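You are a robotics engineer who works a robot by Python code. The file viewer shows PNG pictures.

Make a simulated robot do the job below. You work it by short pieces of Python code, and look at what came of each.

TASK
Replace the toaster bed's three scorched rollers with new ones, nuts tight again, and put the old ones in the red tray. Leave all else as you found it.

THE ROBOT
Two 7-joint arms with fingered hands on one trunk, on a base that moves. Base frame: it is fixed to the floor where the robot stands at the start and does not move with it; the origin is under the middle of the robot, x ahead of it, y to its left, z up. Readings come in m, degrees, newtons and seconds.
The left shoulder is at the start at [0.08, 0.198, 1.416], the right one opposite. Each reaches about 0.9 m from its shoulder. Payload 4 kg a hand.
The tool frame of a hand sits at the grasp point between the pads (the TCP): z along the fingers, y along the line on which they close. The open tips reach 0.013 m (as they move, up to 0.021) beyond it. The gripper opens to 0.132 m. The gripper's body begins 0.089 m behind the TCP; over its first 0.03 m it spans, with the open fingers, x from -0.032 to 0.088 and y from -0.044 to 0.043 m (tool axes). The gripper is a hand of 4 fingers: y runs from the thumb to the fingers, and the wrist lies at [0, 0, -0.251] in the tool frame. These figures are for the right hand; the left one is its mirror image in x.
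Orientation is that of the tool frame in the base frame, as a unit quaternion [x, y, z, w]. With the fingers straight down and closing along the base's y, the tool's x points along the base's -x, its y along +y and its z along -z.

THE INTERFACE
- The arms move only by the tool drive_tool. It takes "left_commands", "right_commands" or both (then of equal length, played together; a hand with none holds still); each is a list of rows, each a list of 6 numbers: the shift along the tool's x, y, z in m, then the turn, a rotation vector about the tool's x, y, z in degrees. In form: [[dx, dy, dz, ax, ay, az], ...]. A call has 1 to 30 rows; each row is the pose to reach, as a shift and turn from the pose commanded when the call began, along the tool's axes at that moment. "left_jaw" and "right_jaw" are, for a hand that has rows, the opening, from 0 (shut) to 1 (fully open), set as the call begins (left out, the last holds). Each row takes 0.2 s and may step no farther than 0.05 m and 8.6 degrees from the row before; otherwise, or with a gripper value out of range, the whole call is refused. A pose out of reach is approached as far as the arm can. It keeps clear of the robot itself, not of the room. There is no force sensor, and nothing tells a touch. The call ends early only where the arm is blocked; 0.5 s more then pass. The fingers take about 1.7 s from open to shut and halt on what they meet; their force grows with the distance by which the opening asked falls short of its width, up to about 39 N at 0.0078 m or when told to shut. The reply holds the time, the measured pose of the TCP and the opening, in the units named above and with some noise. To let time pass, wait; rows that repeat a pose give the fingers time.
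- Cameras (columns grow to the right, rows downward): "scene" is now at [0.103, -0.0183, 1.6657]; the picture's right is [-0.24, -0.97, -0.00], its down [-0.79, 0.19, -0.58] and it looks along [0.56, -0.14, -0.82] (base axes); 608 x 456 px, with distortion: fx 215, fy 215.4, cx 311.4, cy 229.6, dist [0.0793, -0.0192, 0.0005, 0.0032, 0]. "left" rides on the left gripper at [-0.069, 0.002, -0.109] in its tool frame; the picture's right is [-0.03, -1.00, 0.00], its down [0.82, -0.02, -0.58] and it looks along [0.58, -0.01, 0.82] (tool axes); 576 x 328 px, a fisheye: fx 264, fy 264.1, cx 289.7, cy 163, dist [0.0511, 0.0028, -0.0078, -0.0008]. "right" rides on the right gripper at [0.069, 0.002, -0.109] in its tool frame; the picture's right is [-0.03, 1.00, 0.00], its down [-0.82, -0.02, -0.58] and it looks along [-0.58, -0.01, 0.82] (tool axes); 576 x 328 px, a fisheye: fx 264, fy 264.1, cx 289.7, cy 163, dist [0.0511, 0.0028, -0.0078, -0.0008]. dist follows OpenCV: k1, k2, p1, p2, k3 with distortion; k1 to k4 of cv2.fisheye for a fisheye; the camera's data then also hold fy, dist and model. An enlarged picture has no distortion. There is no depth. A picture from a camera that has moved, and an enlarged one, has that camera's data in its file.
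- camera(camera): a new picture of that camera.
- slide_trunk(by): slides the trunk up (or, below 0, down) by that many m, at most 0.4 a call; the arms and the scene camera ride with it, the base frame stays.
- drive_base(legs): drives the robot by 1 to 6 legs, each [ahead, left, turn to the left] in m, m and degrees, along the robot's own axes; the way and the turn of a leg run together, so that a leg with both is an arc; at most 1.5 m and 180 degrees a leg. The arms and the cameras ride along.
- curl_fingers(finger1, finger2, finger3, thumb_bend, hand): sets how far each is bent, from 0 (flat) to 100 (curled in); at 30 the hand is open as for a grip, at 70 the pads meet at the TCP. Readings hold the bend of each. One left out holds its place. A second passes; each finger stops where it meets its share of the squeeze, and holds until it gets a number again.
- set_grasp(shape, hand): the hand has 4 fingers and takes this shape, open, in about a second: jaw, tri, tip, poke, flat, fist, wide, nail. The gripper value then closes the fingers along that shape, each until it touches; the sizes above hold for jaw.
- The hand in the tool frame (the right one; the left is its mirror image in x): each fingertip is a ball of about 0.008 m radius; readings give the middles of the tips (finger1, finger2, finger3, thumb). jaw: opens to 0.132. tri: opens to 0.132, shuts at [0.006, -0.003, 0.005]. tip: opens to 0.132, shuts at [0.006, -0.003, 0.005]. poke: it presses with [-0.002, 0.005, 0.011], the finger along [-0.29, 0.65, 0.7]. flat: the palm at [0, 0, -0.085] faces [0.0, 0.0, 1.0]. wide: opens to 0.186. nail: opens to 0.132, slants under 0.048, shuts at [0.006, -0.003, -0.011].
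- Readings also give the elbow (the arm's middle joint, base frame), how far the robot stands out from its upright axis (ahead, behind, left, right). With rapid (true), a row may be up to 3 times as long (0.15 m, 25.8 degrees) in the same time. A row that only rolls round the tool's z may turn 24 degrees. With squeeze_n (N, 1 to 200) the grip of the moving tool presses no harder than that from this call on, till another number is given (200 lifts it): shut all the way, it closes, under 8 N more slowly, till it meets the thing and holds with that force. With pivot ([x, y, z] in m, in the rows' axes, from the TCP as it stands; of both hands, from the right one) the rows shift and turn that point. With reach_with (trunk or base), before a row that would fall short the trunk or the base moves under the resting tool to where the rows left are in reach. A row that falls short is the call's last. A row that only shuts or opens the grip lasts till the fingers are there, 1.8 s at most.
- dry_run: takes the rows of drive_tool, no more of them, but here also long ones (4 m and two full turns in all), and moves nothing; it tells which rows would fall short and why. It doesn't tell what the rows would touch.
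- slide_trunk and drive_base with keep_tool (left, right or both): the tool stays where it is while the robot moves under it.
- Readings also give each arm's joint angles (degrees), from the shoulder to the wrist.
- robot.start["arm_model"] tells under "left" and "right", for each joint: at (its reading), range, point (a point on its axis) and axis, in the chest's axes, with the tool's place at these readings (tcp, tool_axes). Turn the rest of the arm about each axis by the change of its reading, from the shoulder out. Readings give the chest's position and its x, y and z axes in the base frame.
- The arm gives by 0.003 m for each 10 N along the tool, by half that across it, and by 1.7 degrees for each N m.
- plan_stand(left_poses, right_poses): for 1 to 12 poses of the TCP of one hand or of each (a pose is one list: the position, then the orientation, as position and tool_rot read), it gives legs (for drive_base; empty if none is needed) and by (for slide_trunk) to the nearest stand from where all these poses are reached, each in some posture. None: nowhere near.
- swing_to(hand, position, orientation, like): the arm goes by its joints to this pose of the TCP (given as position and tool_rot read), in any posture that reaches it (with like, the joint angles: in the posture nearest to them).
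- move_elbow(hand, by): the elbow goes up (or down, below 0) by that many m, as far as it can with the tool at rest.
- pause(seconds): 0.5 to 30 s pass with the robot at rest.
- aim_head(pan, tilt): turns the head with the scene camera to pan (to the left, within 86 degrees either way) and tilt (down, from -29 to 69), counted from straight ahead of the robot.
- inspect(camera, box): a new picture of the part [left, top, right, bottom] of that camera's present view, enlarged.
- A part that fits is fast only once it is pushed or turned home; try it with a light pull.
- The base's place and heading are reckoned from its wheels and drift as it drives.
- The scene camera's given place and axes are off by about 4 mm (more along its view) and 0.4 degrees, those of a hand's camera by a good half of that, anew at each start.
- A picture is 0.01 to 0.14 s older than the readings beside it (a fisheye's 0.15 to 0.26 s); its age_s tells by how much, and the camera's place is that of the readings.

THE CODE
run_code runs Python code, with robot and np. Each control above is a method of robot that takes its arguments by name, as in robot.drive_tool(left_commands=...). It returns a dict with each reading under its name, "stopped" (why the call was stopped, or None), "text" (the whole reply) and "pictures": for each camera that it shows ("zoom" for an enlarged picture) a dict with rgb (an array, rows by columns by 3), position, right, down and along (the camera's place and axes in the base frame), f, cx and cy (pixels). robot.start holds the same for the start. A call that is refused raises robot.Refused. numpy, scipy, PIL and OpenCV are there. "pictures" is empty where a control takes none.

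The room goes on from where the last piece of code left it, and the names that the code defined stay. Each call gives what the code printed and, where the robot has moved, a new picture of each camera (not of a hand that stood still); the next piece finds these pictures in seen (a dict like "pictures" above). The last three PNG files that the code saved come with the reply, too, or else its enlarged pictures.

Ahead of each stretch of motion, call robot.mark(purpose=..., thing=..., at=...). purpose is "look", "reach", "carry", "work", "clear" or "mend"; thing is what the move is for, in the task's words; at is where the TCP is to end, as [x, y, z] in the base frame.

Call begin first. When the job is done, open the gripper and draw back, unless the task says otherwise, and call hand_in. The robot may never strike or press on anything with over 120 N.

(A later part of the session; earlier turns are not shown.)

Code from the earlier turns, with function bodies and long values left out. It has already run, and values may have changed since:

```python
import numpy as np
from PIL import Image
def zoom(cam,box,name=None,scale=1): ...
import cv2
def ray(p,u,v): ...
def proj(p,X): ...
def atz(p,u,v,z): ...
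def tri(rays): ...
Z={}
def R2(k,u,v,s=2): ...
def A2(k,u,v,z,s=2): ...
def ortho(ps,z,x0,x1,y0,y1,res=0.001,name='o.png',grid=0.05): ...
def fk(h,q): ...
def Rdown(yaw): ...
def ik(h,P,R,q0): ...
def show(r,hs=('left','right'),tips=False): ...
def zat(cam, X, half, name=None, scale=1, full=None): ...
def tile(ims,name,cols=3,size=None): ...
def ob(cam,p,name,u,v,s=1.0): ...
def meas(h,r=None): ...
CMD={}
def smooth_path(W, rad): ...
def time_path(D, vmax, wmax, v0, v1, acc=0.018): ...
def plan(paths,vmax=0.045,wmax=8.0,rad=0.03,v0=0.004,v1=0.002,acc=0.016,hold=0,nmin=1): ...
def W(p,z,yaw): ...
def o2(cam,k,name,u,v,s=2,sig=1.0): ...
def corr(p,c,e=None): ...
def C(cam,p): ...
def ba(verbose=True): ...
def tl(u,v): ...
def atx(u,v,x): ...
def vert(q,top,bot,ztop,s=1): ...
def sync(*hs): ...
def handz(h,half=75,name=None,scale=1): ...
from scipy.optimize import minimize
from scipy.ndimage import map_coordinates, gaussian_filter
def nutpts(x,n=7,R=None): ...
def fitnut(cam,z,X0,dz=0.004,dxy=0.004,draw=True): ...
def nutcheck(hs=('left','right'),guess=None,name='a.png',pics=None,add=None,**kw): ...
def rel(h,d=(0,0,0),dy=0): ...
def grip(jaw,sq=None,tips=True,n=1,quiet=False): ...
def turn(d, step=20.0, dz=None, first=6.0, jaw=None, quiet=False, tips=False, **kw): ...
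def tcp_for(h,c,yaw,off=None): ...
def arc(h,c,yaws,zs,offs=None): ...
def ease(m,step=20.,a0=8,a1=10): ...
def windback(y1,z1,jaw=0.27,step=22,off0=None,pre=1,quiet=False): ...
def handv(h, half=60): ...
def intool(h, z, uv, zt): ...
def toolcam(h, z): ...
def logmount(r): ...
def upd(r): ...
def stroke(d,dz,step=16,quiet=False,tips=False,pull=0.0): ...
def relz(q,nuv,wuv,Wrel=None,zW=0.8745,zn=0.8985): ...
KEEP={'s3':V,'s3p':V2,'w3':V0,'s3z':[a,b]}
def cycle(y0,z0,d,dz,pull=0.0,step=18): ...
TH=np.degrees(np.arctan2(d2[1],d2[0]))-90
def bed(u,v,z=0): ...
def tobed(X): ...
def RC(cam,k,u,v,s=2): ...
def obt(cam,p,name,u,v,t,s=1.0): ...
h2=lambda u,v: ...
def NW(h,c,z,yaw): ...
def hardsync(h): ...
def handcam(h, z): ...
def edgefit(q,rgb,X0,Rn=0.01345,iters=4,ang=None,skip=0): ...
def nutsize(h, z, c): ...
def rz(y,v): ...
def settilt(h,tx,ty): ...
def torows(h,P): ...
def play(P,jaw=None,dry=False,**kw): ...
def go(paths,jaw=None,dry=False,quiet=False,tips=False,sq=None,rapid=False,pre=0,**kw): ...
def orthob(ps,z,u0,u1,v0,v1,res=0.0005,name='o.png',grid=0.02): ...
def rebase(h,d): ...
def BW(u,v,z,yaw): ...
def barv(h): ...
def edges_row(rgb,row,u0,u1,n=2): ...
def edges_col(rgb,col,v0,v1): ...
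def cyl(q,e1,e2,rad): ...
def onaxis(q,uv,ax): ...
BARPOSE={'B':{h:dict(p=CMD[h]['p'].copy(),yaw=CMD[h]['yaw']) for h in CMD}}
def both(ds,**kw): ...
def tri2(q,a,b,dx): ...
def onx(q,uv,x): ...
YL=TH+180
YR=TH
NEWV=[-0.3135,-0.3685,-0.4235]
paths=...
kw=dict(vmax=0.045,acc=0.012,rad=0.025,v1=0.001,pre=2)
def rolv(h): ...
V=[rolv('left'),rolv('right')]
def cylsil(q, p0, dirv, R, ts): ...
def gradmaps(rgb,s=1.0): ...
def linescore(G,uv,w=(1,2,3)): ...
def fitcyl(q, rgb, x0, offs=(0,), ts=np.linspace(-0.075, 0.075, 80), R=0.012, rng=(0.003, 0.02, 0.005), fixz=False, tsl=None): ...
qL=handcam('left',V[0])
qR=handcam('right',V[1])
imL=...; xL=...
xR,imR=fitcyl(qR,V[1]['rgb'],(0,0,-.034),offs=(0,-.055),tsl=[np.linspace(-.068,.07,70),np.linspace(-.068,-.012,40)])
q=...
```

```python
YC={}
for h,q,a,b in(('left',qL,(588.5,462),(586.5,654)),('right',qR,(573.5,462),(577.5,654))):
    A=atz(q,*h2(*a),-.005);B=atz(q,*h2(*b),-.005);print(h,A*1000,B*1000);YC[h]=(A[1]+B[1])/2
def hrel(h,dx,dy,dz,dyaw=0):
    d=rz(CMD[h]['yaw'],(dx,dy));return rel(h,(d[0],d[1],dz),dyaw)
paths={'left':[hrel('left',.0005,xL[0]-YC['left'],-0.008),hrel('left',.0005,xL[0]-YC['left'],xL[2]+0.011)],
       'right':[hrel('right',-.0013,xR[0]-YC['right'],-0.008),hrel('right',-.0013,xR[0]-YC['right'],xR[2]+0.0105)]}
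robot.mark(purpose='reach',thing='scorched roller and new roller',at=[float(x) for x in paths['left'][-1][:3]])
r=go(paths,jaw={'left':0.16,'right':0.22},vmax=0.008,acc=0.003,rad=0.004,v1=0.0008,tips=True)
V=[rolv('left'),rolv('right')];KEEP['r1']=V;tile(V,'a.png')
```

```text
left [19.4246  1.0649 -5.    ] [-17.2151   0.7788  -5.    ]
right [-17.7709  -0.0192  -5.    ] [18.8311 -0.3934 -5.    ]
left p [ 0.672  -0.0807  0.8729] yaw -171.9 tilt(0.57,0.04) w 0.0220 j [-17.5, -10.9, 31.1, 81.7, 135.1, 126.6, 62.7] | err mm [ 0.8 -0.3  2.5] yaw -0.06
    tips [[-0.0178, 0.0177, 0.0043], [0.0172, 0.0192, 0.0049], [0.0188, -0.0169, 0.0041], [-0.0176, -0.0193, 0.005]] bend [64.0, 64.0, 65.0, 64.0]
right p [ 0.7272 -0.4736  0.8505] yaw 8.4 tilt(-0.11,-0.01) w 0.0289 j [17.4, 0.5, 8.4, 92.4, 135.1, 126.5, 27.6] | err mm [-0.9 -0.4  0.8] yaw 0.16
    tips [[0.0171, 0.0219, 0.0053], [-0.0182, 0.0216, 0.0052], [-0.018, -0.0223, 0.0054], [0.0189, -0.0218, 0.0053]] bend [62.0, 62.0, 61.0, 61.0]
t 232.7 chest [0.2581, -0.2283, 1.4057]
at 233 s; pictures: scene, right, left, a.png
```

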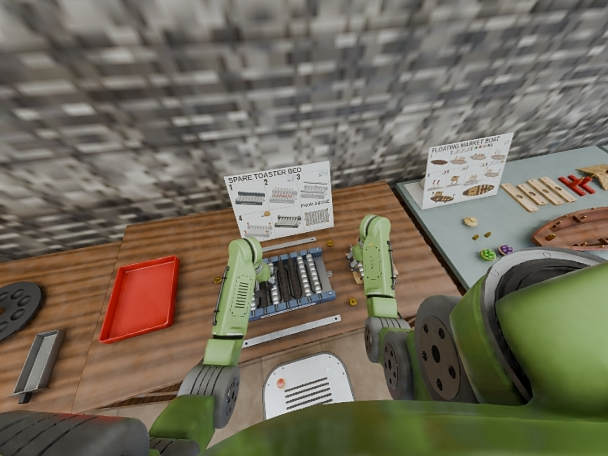

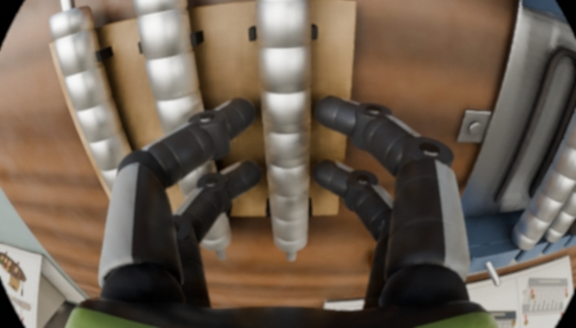

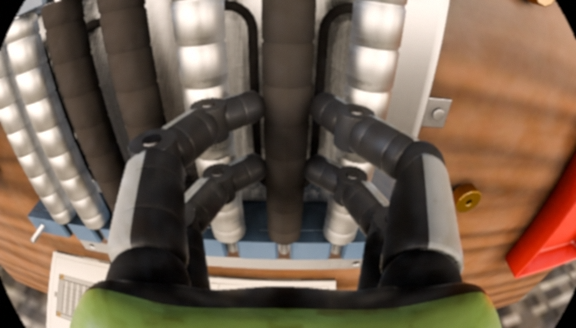

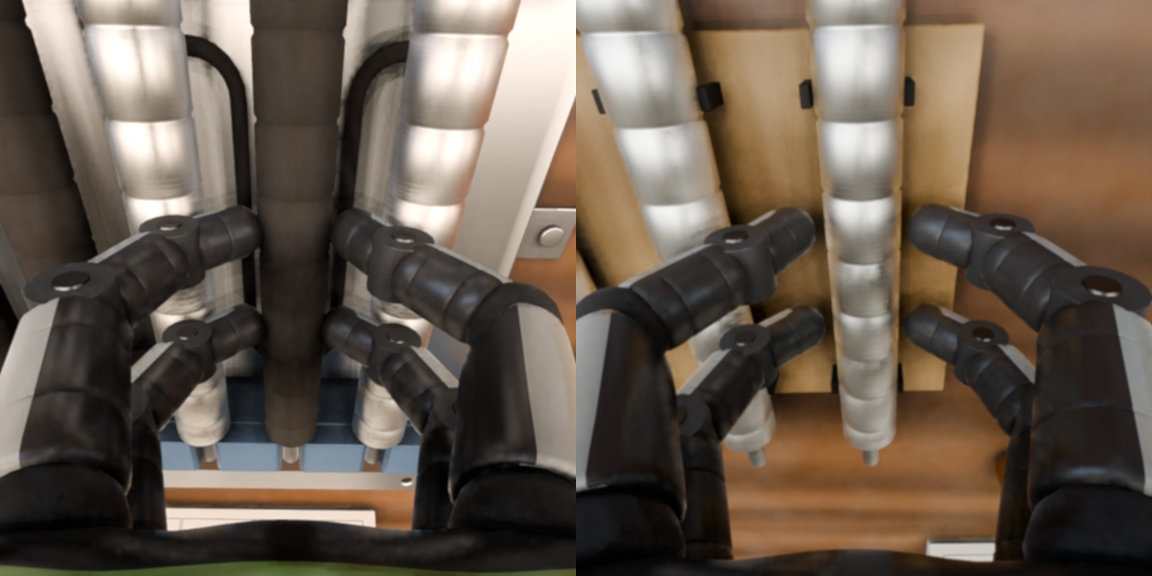

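```python
r=grip({'left':0,'right':0},sq=18)
V=[rolv('left'),rolv('right')];KEEP['r2']=V
robot.mark(purpose='carry',thing='scorched roller and new roller',at=[float(x) for x in rel('left',(0,0,0.03))[:3]])
r=go({h:[rel(h,(0,0,0.028))] for h in CMD},vmax=0.012,v0=0.002,acc=0.003,tips=True)
V2=[rolv('left'),rolv('right')];KEEP['r3']=V2;tile(V+V2,'a.png',2)
```

```text
left p [ 0.6719 -0.0819  0.8713] yaw -172.0 tilt(0.57,0.04) w 0.0196 j [-17.6, -10.7, 30.9, 81.5, 135.2, 126.3, 63.0] | err mm [ 0.7 -1.5  0.9] yaw -0.18
    tips [[-0.0179, 0.0167, 0.0039], [0.0175, 0.0156, 0.0051], [0.018, -0.0154, 0.0041], [-0.0178, -0.0159, 0.004]] bend [65.0, 65.0, 66.0, 64.0]
right p [ 0.7323 -0.4725  0.8572] yaw 8.1 tilt(0.24,-0.21) w 0.0135 j [17.4, 0.5, 8.9, 92.8, 134.6, 127.3, 27.3] | err mm [4.2 0.7 7.5] yaw -0.06
    tips [[0.0174, 0.005, 0.0013], [-0.0175, 0.0041, -0.0014], [-0.0177, -0.0068, 0.001], [0.0185, -0.0053, 0.0017]] bend [72.0, 73.0, 72.0, 68.0]
t 234.0 chest [0.2564, -0.2281, 1.4067]
left p [ 0.6695 -0.0818  0.8976] yaw -171.9 tilt(0.22,0.13) w 0.0196 j [-17.6, -13.0, 35.7, 83.2, 130.4, 133.7, 58.2] | err mm [-1.7 -1.4 -0.8] yaw -0.06
    tips [[-0.0182, 0.0163, 0.0042], [0.0175, 0.0156, 0.0051], [0.018, -0.0154, 0.0041], [-0.0178, -0.0159, 0.004]] bend [65.0, 65.0, 66.0, 64.0]
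right p [ 0.727  -0.4741  0.8776] yaw 8.3 tilt(-0.11,-0.01) w 0.0000 j [17.6, -1.2, 12.2, 95.0, 129.8, 134.6, 22.1] | err mm [-1.1 -0.9 -0.1] yaw 0.05
    tips [[0.0181, 0.0055, 0.0038], [-0.0179, 0.0043, 0.0036], [-0.0175, -0.0066, 0.0058], [0.019, -0.004, 0.0049]] bend [71.0, 72.0, 71.0, 70.0]
t 236.5 chest [0.259, -0.2289, 1.4065]
at 237 s; pictures: scene, right, left, a.png
```

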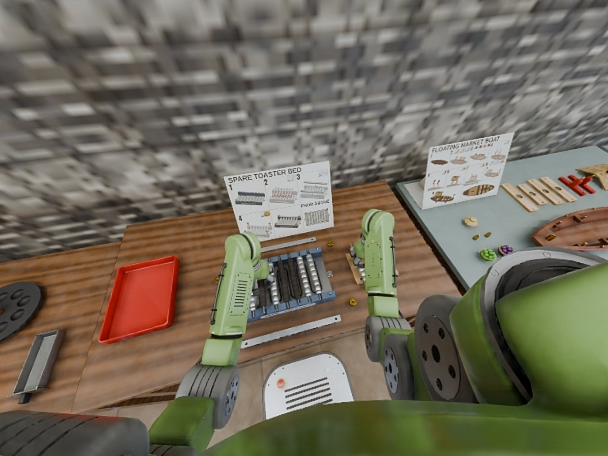

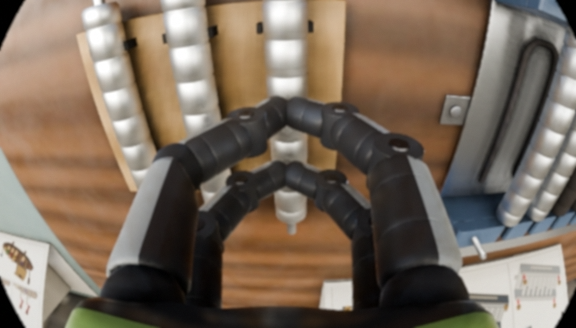

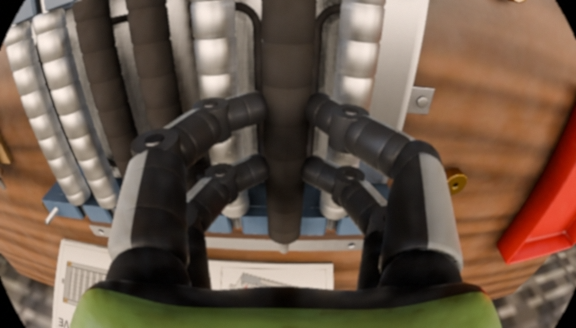

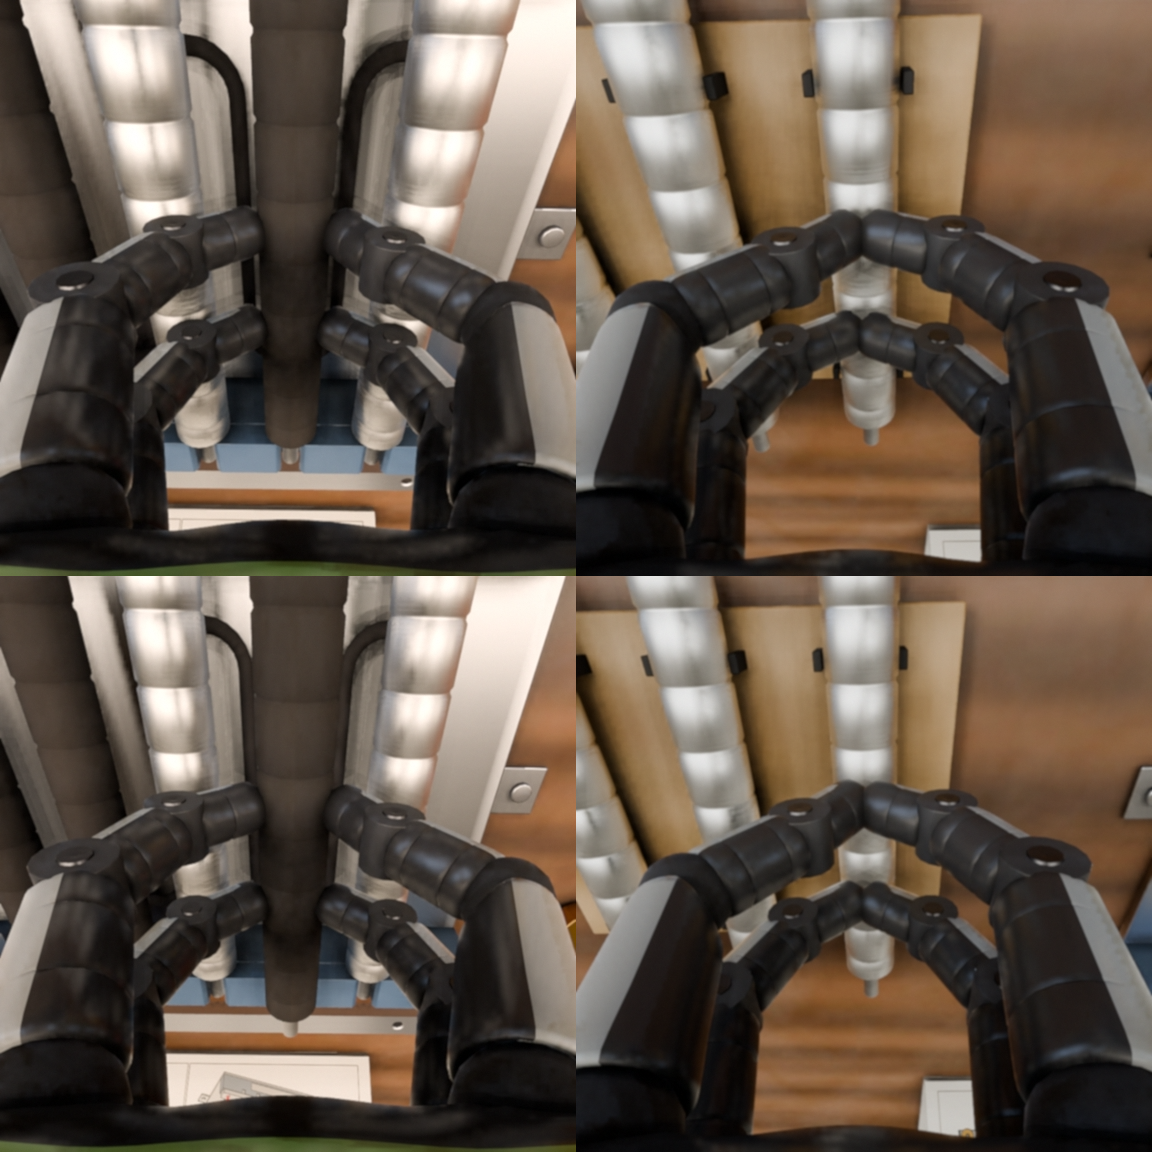

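```python
tsL=np.linspace(.022,.068,50);tsR=np.linspace(-.068,-.022,50)
tsLf=np.r_[tsL];ims=[]
for key in('r1','r2','r3'):
    print(key);z=KEEP[key][0];x,im=fitcyl(handcam('left',z),z['rgb'],(0.001,0,-.013),tsl=[np.r_[np.linspace(.024,.068,50),np.linspace(-.045,-.072,20)]],rng=(.002,.02,.004));ims.append(im[:1000,300:900])
    z=KEEP[key][1];x,im=fitcyl(handcam('right',z),z['rgb'],(0.0,0,{'r1':-.011,'r2':-.018,'r3':-.038}[key]),offs=(0,-.055),tsl=[np.r_[np.linspace(-.068,-.024,50),np.linspace(.05,.072,20)],tsR],rng=(.002,.02,.004));ims.append(im[:1000,300:900])
tile([cv2.resize(i,None,fx=.55,fy=.55) for i in ims],'a.png',6);xR=x
```

```text
r1
cyl y 1.0 mm, yaw 0.04 deg, z -14.3 mm, score 3.70
cyl y -0.2 mm, yaw 0.01 deg, z -11.9 mm, score 3.87
r2
cyl y 1.1 mm, yaw 0.03 deg, z -13.4 mm, score 3.63
cyl y -0.5 mm, yaw 0.41 deg, z -19.8 mm, score 3.57
r3
cyl y 1.0 mm, yaw -0.02 deg, z -13.3 mm, score 2.84
cyl y 0.2 mm, yaw 0.07 deg, z -39.5 mm, score 3.40
at 237 s; pictures: a.png
```

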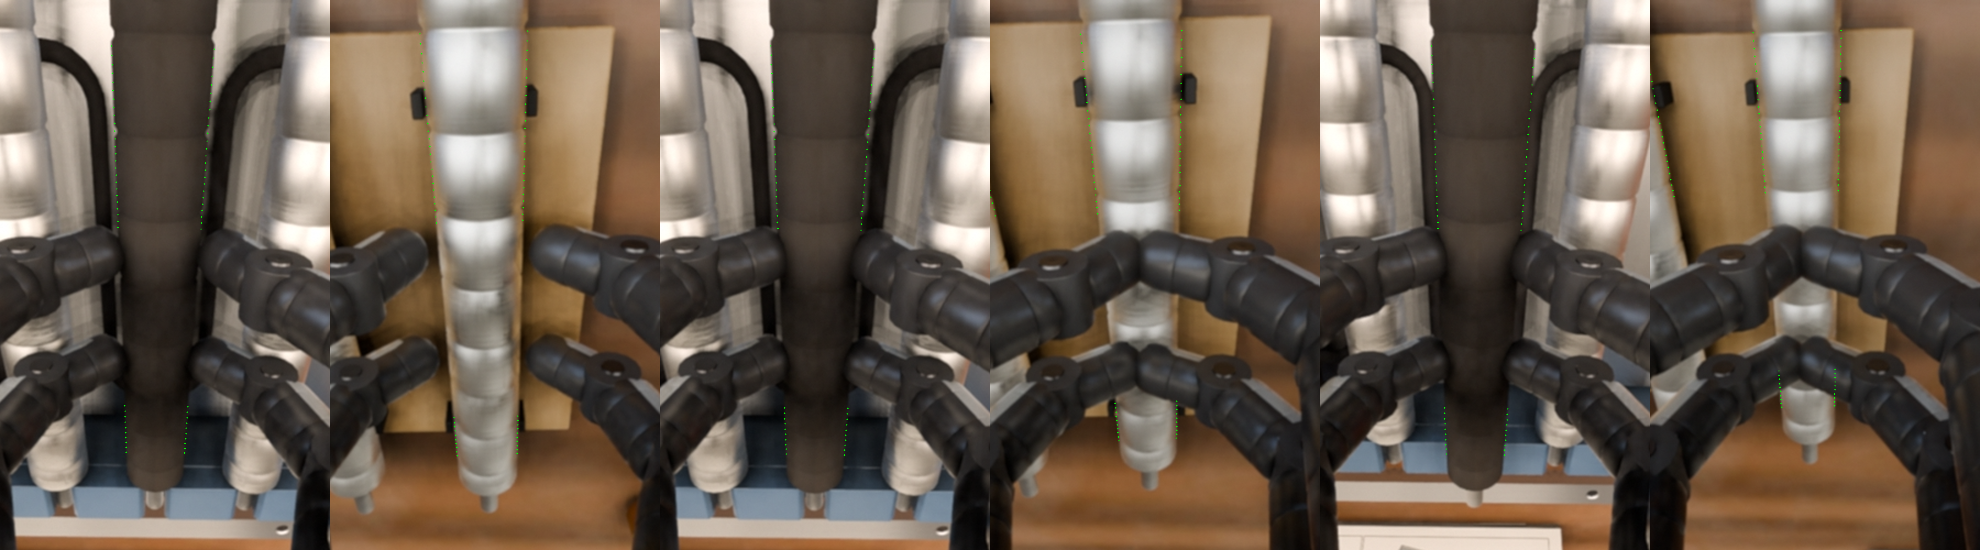

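```python
TRAYV=[0.535,0.495,0.455];TRAYU=0.07
ZTRAY=0.823+0.012+0.0133
dzR=xR[2]+0.005+0.0005
paths={'left':[rel('left',(0,0,0.03)),BW(TRAYU,TRAYV[0],0.925,YL),BW(TRAYU,TRAYV[0],ZTRAY+0.004,YL)],
       'right':[hrel('right',0,xR[0]-YC['right'],-0.002),hrel('right',0,xR[0]-YC['right'],dzR)]}
kw=dict(vmax=0.04,acc=0.007,rad=0.025,v1=0.001)
P=plan(paths,**kw);n=len(P['left'])
rr=play(P,dry=True);print(P['right'][:,2])
```

```text
19 rows: every row is in reach
left fingertips at the last pose, as now bent (base frame): [[0.66, 0.359, 0.849], [0.696, 0.365, 0.849], [0.691, 0.395, 0.849], [0.655, 0.391, 0.849]]
right fingertips at the last pose, as now bent (base frame): [[0.71, -0.469, 0.84], [0.746, -0.466, 0.84], [0.747, -0.476, 0.839], [0.71, -0.479, 0.839]]
[0.8768 0.8756 0.8742 0.8725 0.8705 0.8682 0.8657 0.8629 0.8599 0.8571 0.8546 0.8523 0.8503 0.8485 0.8471 0.8458 0.8449 0.8443 0.8437]
at 237 s; pictures: scene
```

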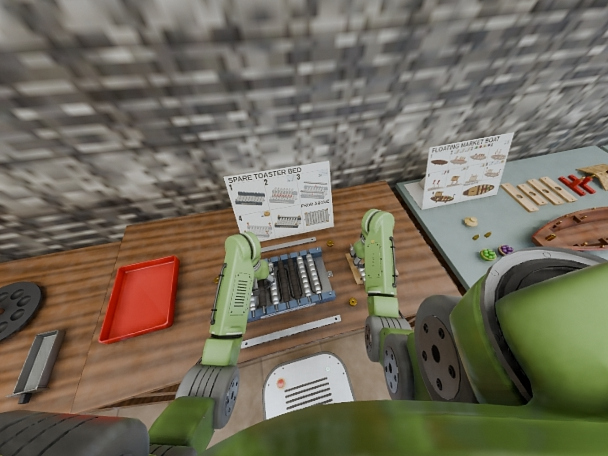

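```python
robot.mark(purpose='carry',thing='scorched roller',at=[float(x) for x in P['left'][-1,:3]])
r=play(P,{'right':0.225},tips=True)
V=[rolv('left'),rolv('right')];KEEP['r4']=V
z=V[1];x,im=fitcyl(handcam('right',z),z['rgb'],(0.0,0,-.006),offs=(0,-.055),tsl=[np.r_[np.linspace(-.066,-.026,50),np.linspace(.05,.072,20)],tsR],rng=(.002,.02,.004))
tile(V,'a.png')
```

```text
left p [0.676  0.3785 0.853 ] yaw -171.9 tilt(0.34,0.02) w 0.0000 j [39.5, 34.8, 11.4, 36.3, 150.0, 98.7, 20.3] | err mm [-0.2  0.2  0.7] yaw -0.06
    tips [[-0.018, 0.005, 0.0052], [0.0181, 0.0046, 0.0049], [0.0176, -0.0037, 0.0047], [-0.0176, -0.005, 0.0049]] bend [71.0, 71.0, 71.0, 70.0]
right p [ 0.7285 -0.4734  0.8431] yaw 8.3 tilt(-0.11,-0.01) w 0.0299 j [17.6, 0.5, 7.6, 91.5, 136.8, 123.8, 29.1] | err mm [ 0.5 -0.7 -0.6] yaw 0.05
    tips [[0.018, 0.0215, 0.0054], [-0.0179, 0.023, 0.0051], [-0.0178, -0.0235, 0.0043], [0.0189, -0.0232, 0.0043]] bend [61.0, 61.0, 61.0, 61.0]
t 241.4 chest [0.2595, -0.2263, 1.4086]
cyl y -1.5 mm, yaw 0.07 deg, z -5.3 mm, score 3.70
at 241 s; pictures: scene, right, left, a.png
```

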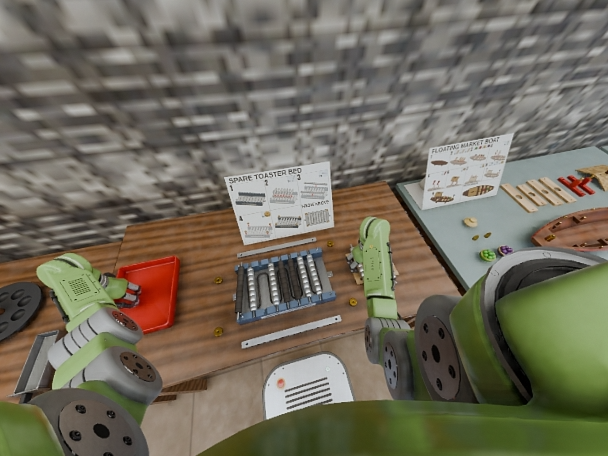

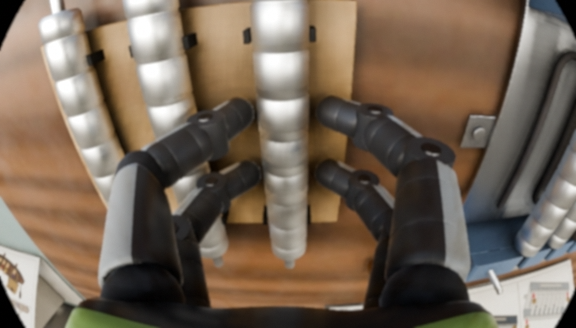

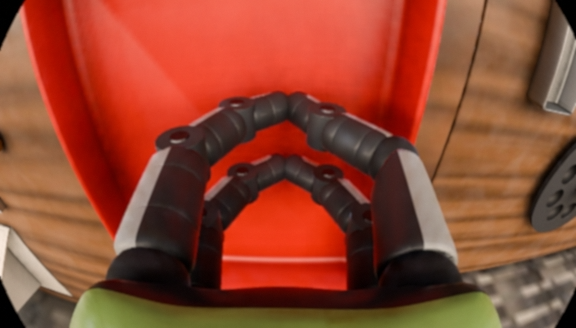

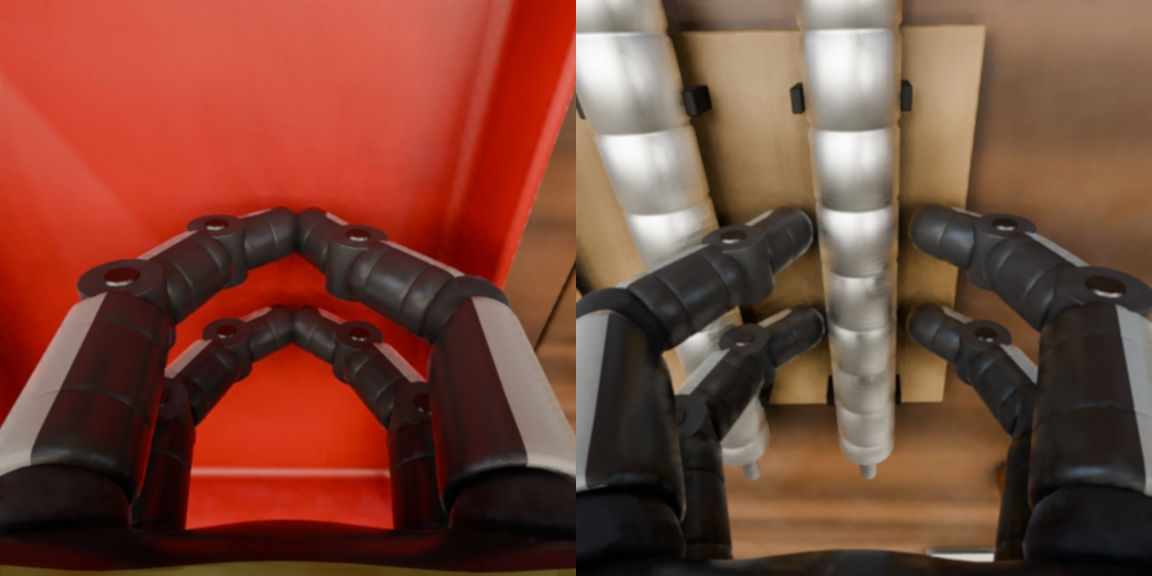

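```python
Z['y1']=zoom('scene',[195,230,350,355],'a.png',2)
Z['y2']=zoom('scene',[60,220,260,420],'b.png',2)
Z['y3']=zoom('scene',[140,300,420,456],'c.png',2)
```

```text
at 241 s; pictures: a.png, b.png, c.png
```

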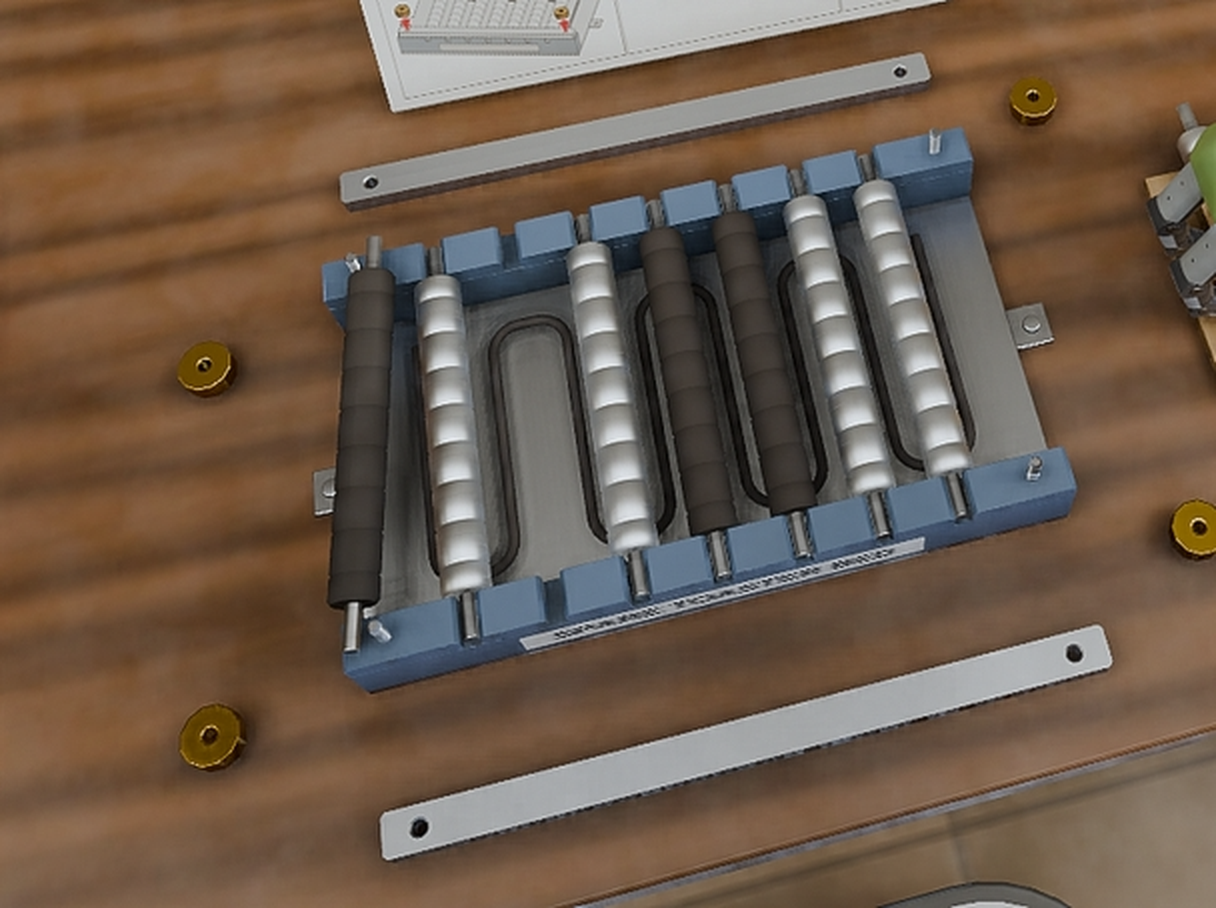

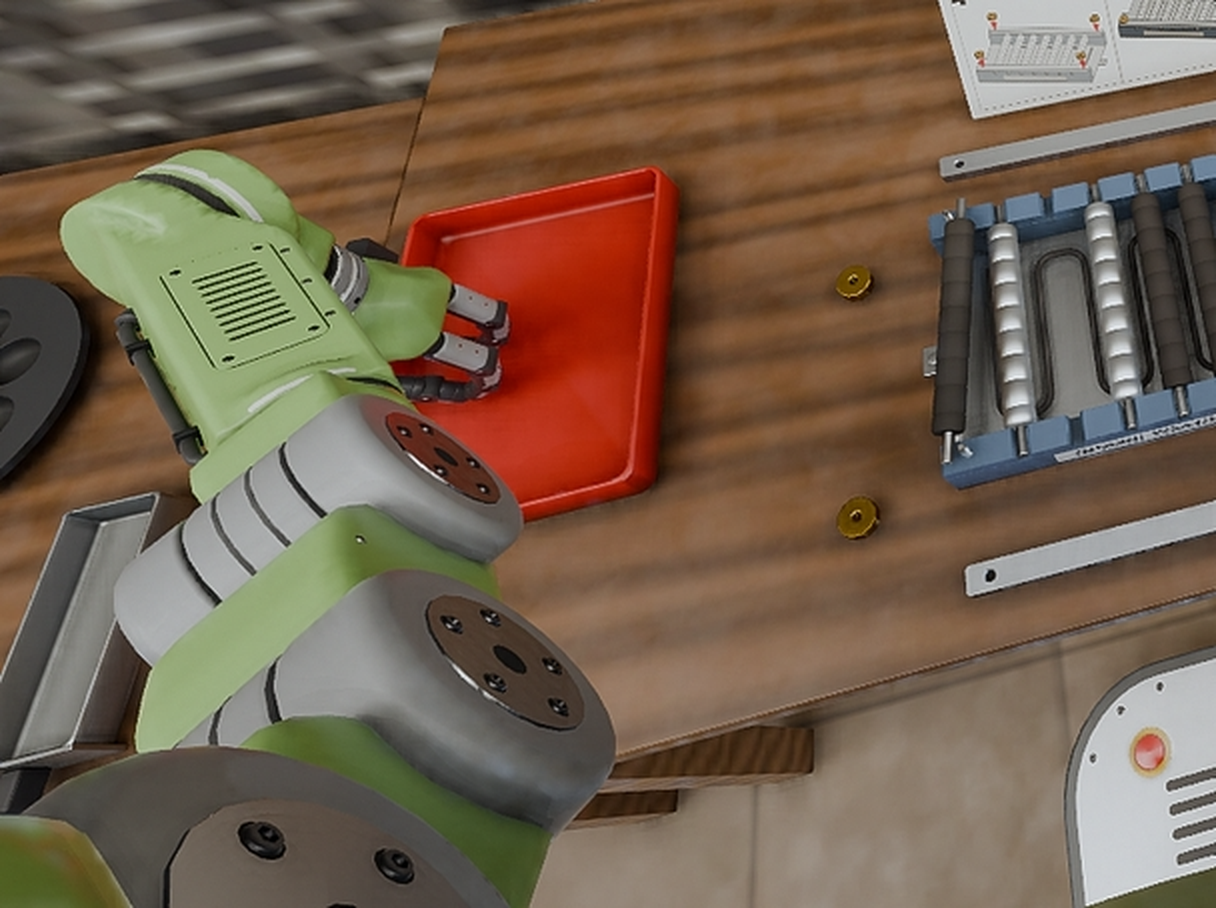

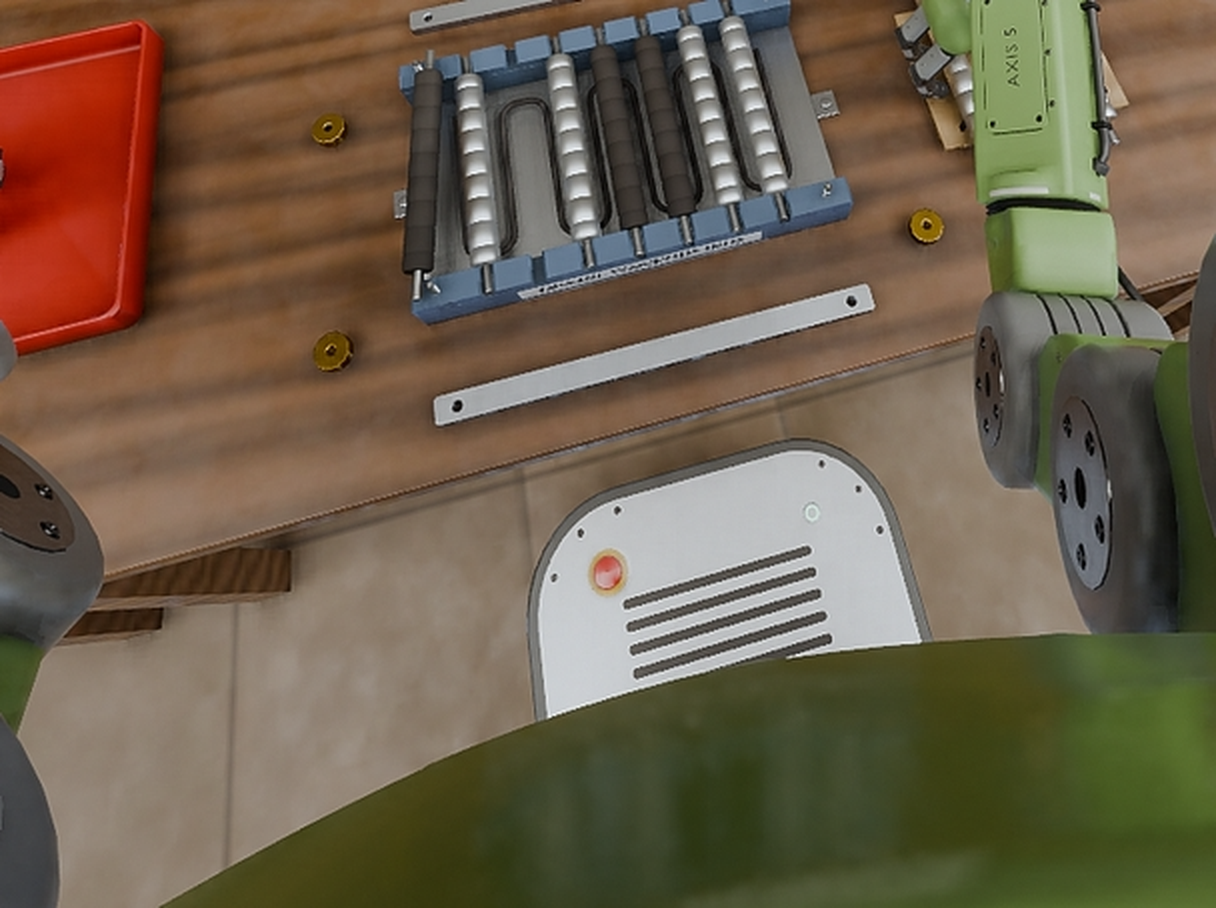

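```python
q=C('scene',Z['y1'])
A=tobed(atz(q,*h2(352,648),0.8755));B=tobed(atz(q,*h2(376,238),0.8755));print(A,B,np.linalg.norm(A-B))
print('studs',tobed(atz(q,*h2(383,637),0.8685)),tobed(atz(q,*h2(357,270),0.8685)))
mid=(A+B)/2;dy=np.degrees(np.arctan2(B[1]-A[1],B[0]-A[0]));print(mid,dy)
paths={'left':[rel('left',(0,0,0.075)),BW(mid[0],mid[1]+0.01,0.93,YL+dy),BW(mid[0],mid[1],0.903,YL+dy)]}
P=plan(paths,vmax=0.045,acc=0.012,rad=0.025,v1=0.001)
n=len(P['left']);P['right']=np.array([hrel('right',0,(x[0]-YC['right'])*min(1,(i+1)/4),0) for i in range(n)])
robot.mark(purpose='mend',thing='fallen scorched roller',at=[float(v) for v in P['left'][-1,:3]])
r=play(P,{'left':0.24})
V=[rolv('left'),rolv('right')];KEEP['m0']=V
xL,imL=fitcyl(handcam('left',V[0]),V[0]['rgb'],(0.001,0,-.030),tsl=[np.linspace(-.065,.065,80)],rng=(.005,.04,.005))
Image.fromarray(imL).save('a.png')
```

```text
[-0.098   0.1716  0.8755] [0.1115 0.1479 0.8755] 0.21083821604441805
studs [-0.0944  0.1591  0.8685] [0.0987 0.1604 0.8685]
[0.0067 0.1598 0.8755] -6.472734341784964
left p [ 0.6657 -0.0025  0.9029] yaw -177.9 tilt(0.35,-0.11) w 0.0309 j [-5.0, -15.5, 37.8, 83.5, 130.7, 133.6, 39.5] | err mm [-1.5 -0.4 -0.1] yaw 0.32
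right p [ 0.7286 -0.473   0.8427] yaw 8.3 tilt(-0.11,-0.01) w 0.0299 j [17.6, 0.7, 7.6, 91.3, 136.8, 123.7, 29.2] | err mm [ 0.4  1.  -1. ] yaw 0.05
t 245.3 chest [0.2579, -0.2284, 1.4095]
cyl y -0.4 mm, yaw -1.06 deg, z -29.3 mm, score 3.85
at 245 s; pictures: scene, left, a.png
```

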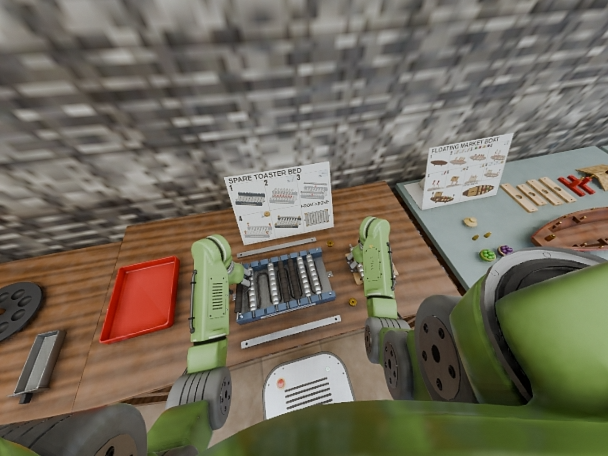

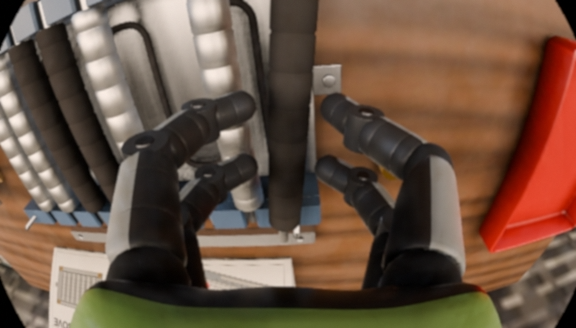

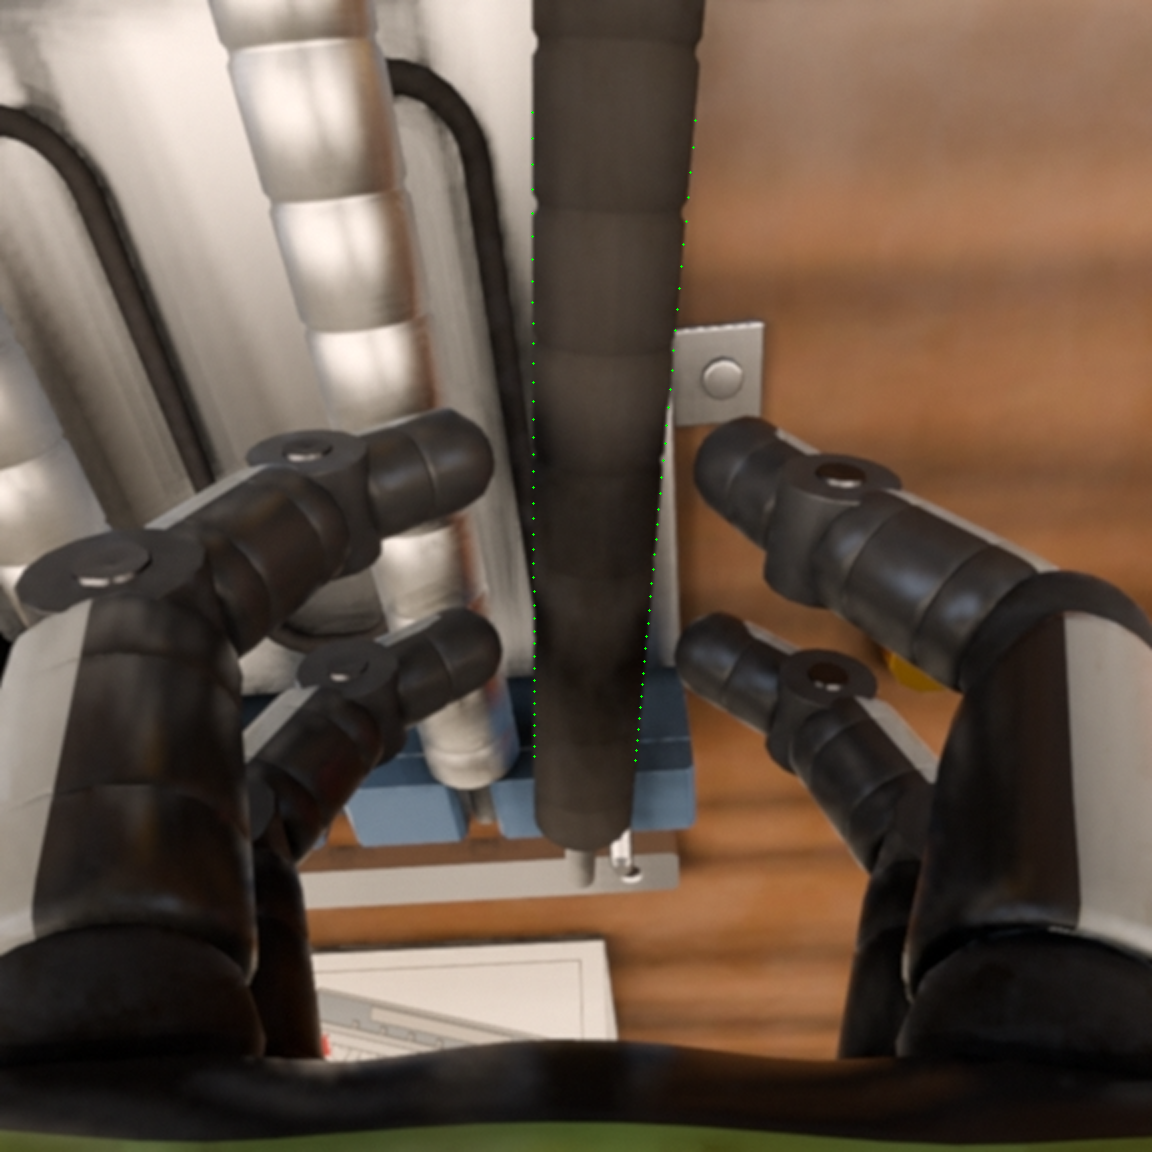

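```python
def fitcyl4(q,rgb,x0,ts,R=0.012,rng=(0.003,0.02,0.004,0.05)):
    G=gradmaps(rgb,1.0);Gc=gradmaps(rgb,2.0)
    def sil(x): return [proj(q,S) for S in cylsil(q,np.array([0,x[0],x[2]]),np.array([1,x[1],x[3]]),R,ts)]
    def sc(x,G): return -np.mean([linescore(G,uv) for uv in sil(x)])
    r_=np.random.default_rng(0);x0=np.array(x0,float)
    cs=sorted([(sc(x,Gc),tuple(x)) for x in x0+r_.uniform(-1,1,(900,4))*np.array(rng)])[:5];best=None;s_=np.array([.001,.01,.002,.03])
    for _,x in cs:
        x=np.array(x);r=minimize(lambda y:sc(x+y*s_,G),np.zeros(4),method='Nelder-Mead',options=dict(initial_simplex=np.r_[np.zeros((1,4)),np.eye(4)*.4],xatol=.01,fatol=1e-4))
        if best is None or r.fun<best[0]: best=(r.fun,x+r.x*s_)
    x=best[1];im=cv2.resize(rgb,None,fx=2,fy=2,interpolation=cv2.INTER_CUBIC)
    for uv in sil(x):
        for u,v in uv[::2]: cv2.circle(im,(int(round(2*u+.5)),int(round(2*v+.5))),1,(0,255,0),-1)
    print('cyl y %.1f mm, yaw %.2f deg, z %.1f mm, pitch %.2f deg, score %.2f'%(x[0]*1000,np.degrees(x[1]),x[2]*1000,np.degrees(x[3]),-best[0]))
    return x,im
q=handcam('left',V[0])
xL,imL=fitcyl4(q,V[0]['rgb'],(xL[0],xL[1],xL[2],-0.02),np.linspace(-.075,.07,100))
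for uv in [(617,37),(610,209),(605,353),(600,474)]:
    o,d=ray(q,*h2(*uv));n=np.array([-xL[3],0,1.]);t=(xL[2]+.0115-o@n)/(d@n);print((o+t*d)*1000)
```

```text
cyl y -0.3 mm, yaw -1.09 deg, z -28.0 mm, pitch -2.75 deg, score 3.98
[ 72.3982  -1.5667 -19.9924]
[ 52.396   -1.2966 -19.0316]
[ 32.256   -1.1606 -18.0641]
[ 12.2077  -0.8884 -17.1011]
at 245 s; pictures: none, as the robot has not moved
```

```python
dyw=np.degrees(xL[1])
r=go({'left':[hrel('left',.0024,xL[0]-YC['left'],-0.006,dyw),hrel('left',.0024,xL[0]-YC['left'],xL[2]+0.0045,dyw)]},jaw={'left':0.208},vmax=0.008,acc=0.003,rad=0.004,v1=0.0008)
V0=[rolv('left'),rolv('right')];KEEP['m1']=V0
r=grip({'left':0,'right':0},sq=20)
V=[rolv('left'),rolv('right')];KEEP['m2']=V;tile(V0+V,'a.png',2)
TSL=np.r_[np.linspace(.026,.068,50),np.linspace(-.048,-.072,25)];TSR=-TSL
xL,_=fitcyl4(handcam('left',V[0]),V[0]['rgb'],(.001,0,-.005,-.02),TSL)
xR,_=fitcyl4(handcam('right',V[1]),V[1]['rgb'],(0,0,-.005,0),TSR)
```

```text
left p [ 0.6646 -0.0014  0.8794] yaw -179.1 tilt(0.23,0.00) w 0.0286 j [-4.8, -14.3, 33.9, 82.8, 134.4, 128.0, 42.0] | err mm [-0.2 -0.5 -0.1] yaw 0.27
t 246.6 chest [0.258, -0.2282, 1.4095]
left p [ 0.6644 -0.0014  0.8789] yaw -179.1 tilt(0.23,0.00) w 0.0184 j [-4.8, -14.3, 33.9, 82.9, 134.4, 127.9, 42.1] | err mm [-0.4 -0.5 -0.6] yaw 0.27
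    tips [[-0.0182, 0.0161, 0.004], [0.0187, 0.0146, 0.0045], [0.0178, -0.0152, 0.0036], [-0.0184, -0.0153, 0.0048]] bend [66.0, 66.0, 66.0, 65.0]
right p [ 0.7286 -0.4729  0.8422] yaw 8.3 tilt(-0.11,-0.01) w 0.0201 j [17.6, 0.6, 7.6, 91.3, 136.9, 123.7, 29.2] | err mm [ 0.4  1.1 -1.5] yaw 0.05
    tips [[0.0187, 0.0166, 0.004], [-0.0181, 0.0172, 0.0043], [-0.0183, -0.0163, 0.0041], [0.0184, -0.0169, 0.0035]] bend [65.0, 65.0, 65.0, 64.0]
t 247.9 chest [0.2582, -0.2283, 1.4095]
cyl y 0.3 mm, yaw -0.12 deg, z -2.1 mm, pitch -3.00 deg, score 4.11
cyl y 0.0 mm, yaw -0.30 deg, z -3.2 mm, pitch 0.76 deg, score 3.92
at 248 s; pictures: scene, right, left, a.png
```

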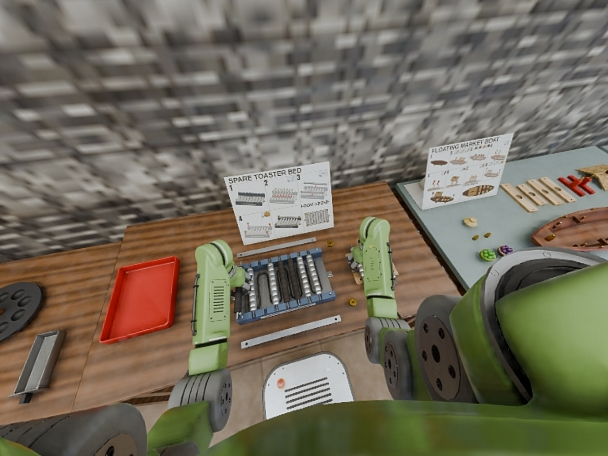

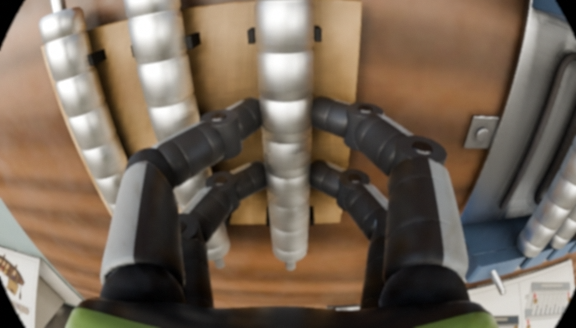

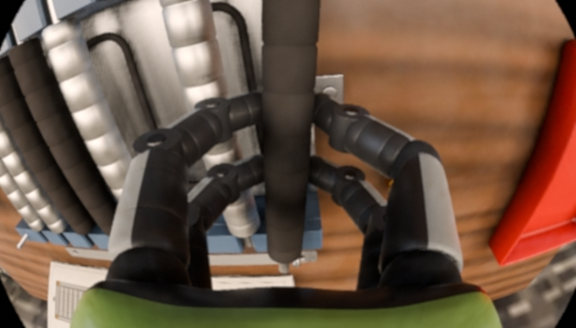

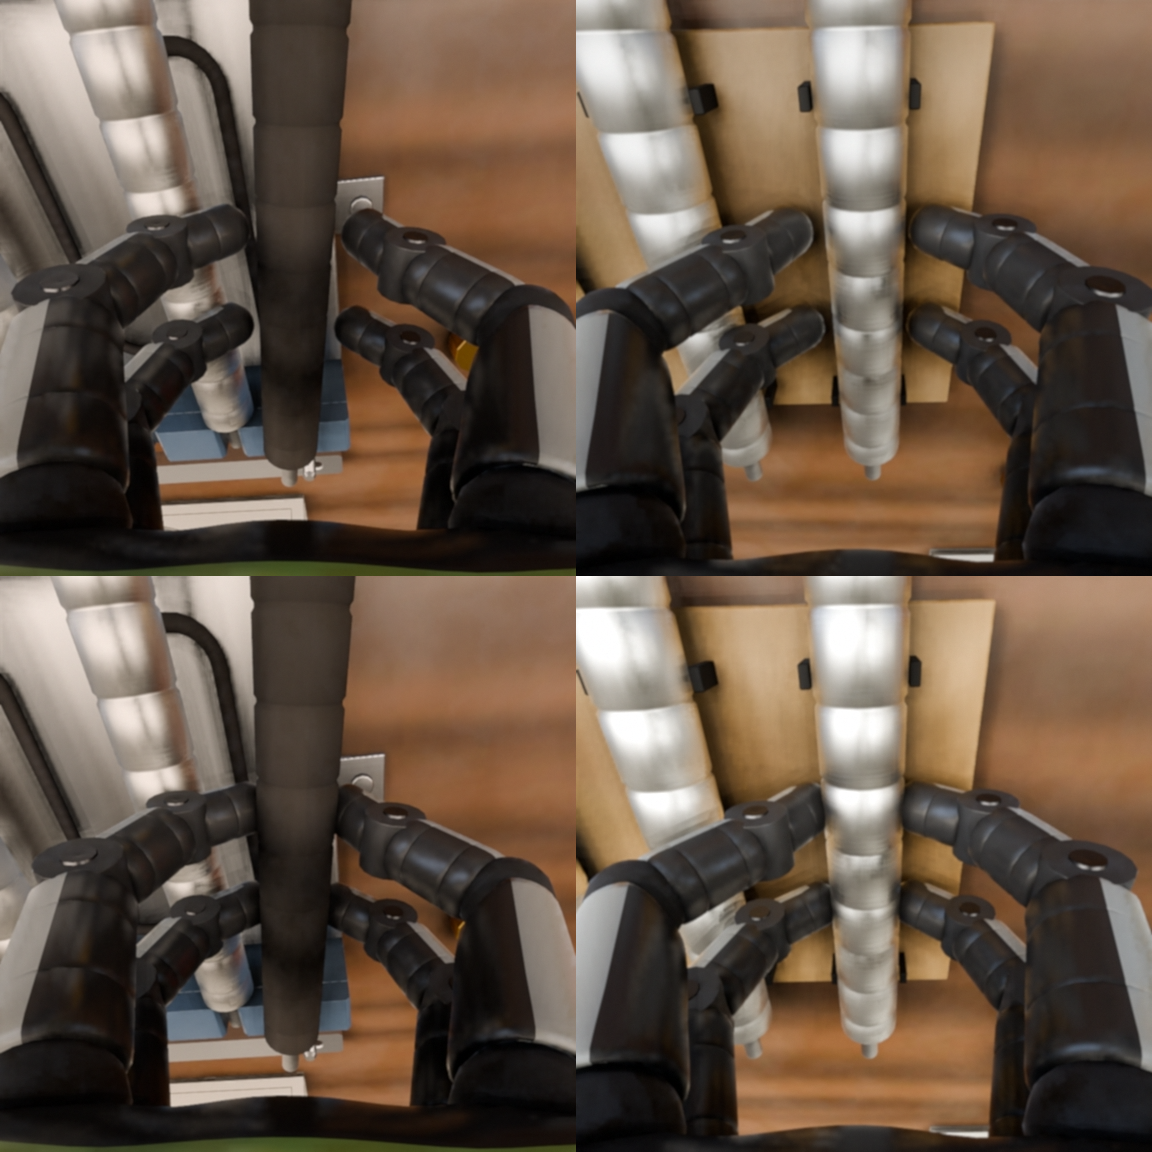

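```python
robot.mark(purpose='carry',thing='scorched roller and new roller',at=[float(v) for v in bed(TRAYU,TRAYV[0],0.84)])
r=go({'left':[rel('left',(0,0,0.035))],'right':[rel('right',(0,0,0.04))]},vmax=0.016,v0=0.002,acc=0.004,v1=0.004,tips=True)
V=[rolv('left'),rolv('right')];KEEP['m3']=V;tile(V,'a.png')
xL,_=fitcyl4(handcam('left',V[0]),V[0]['rgb'],(.001,0,-.003,-.02),TSL)
xR,_=fitcyl4(handcam('right',V[1]),V[1]['rgb'],(0,0,-.003,0),TSR)
```

```text
left p [ 0.6642 -0.0019  0.9135] yaw -179.1 tilt(0.23,0.00) w 0.0184 j [-4.8, -16.6, 40.1, 84.1, 128.5, 136.7, 36.2] | err mm [-0.6 -1.  -1. ] yaw 0.27
    tips [[-0.0182, 0.0161, 0.004], [0.0187, 0.0146, 0.0045], [0.0183, -0.016, 0.004], [-0.0184, -0.0153, 0.0048]] bend [66.0, 66.0, 66.0, 65.0]
right p [ 0.7286 -0.4742  0.8842] yaw 8.3 tilt(-0.11,-0.01) w 0.0201 j [17.6, -1.2, 13.0, 94.8, 129.3, 135.4, 21.5] | err mm [ 0.4 -0.2  0.5] yaw 0.05
    tips [[0.0187, 0.0166, 0.004], [-0.0181, 0.0172, 0.0043], [-0.0183, -0.0163, 0.0041], [0.0184, -0.0169, 0.0035]] bend [65.0, 65.0, 65.0, 64.0]
t 249.6 chest [0.2581, -0.2283, 1.4095]
cyl y 0.3 mm, yaw 0.06 deg, z -2.7 mm, pitch -2.10 deg, score 4.49
cyl y -0.0 mm, yaw -0.39 deg, z -4.5 mm, pitch 0.92 deg, score 3.78
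at 250 s; pictures: scene, right, left, a.png
```

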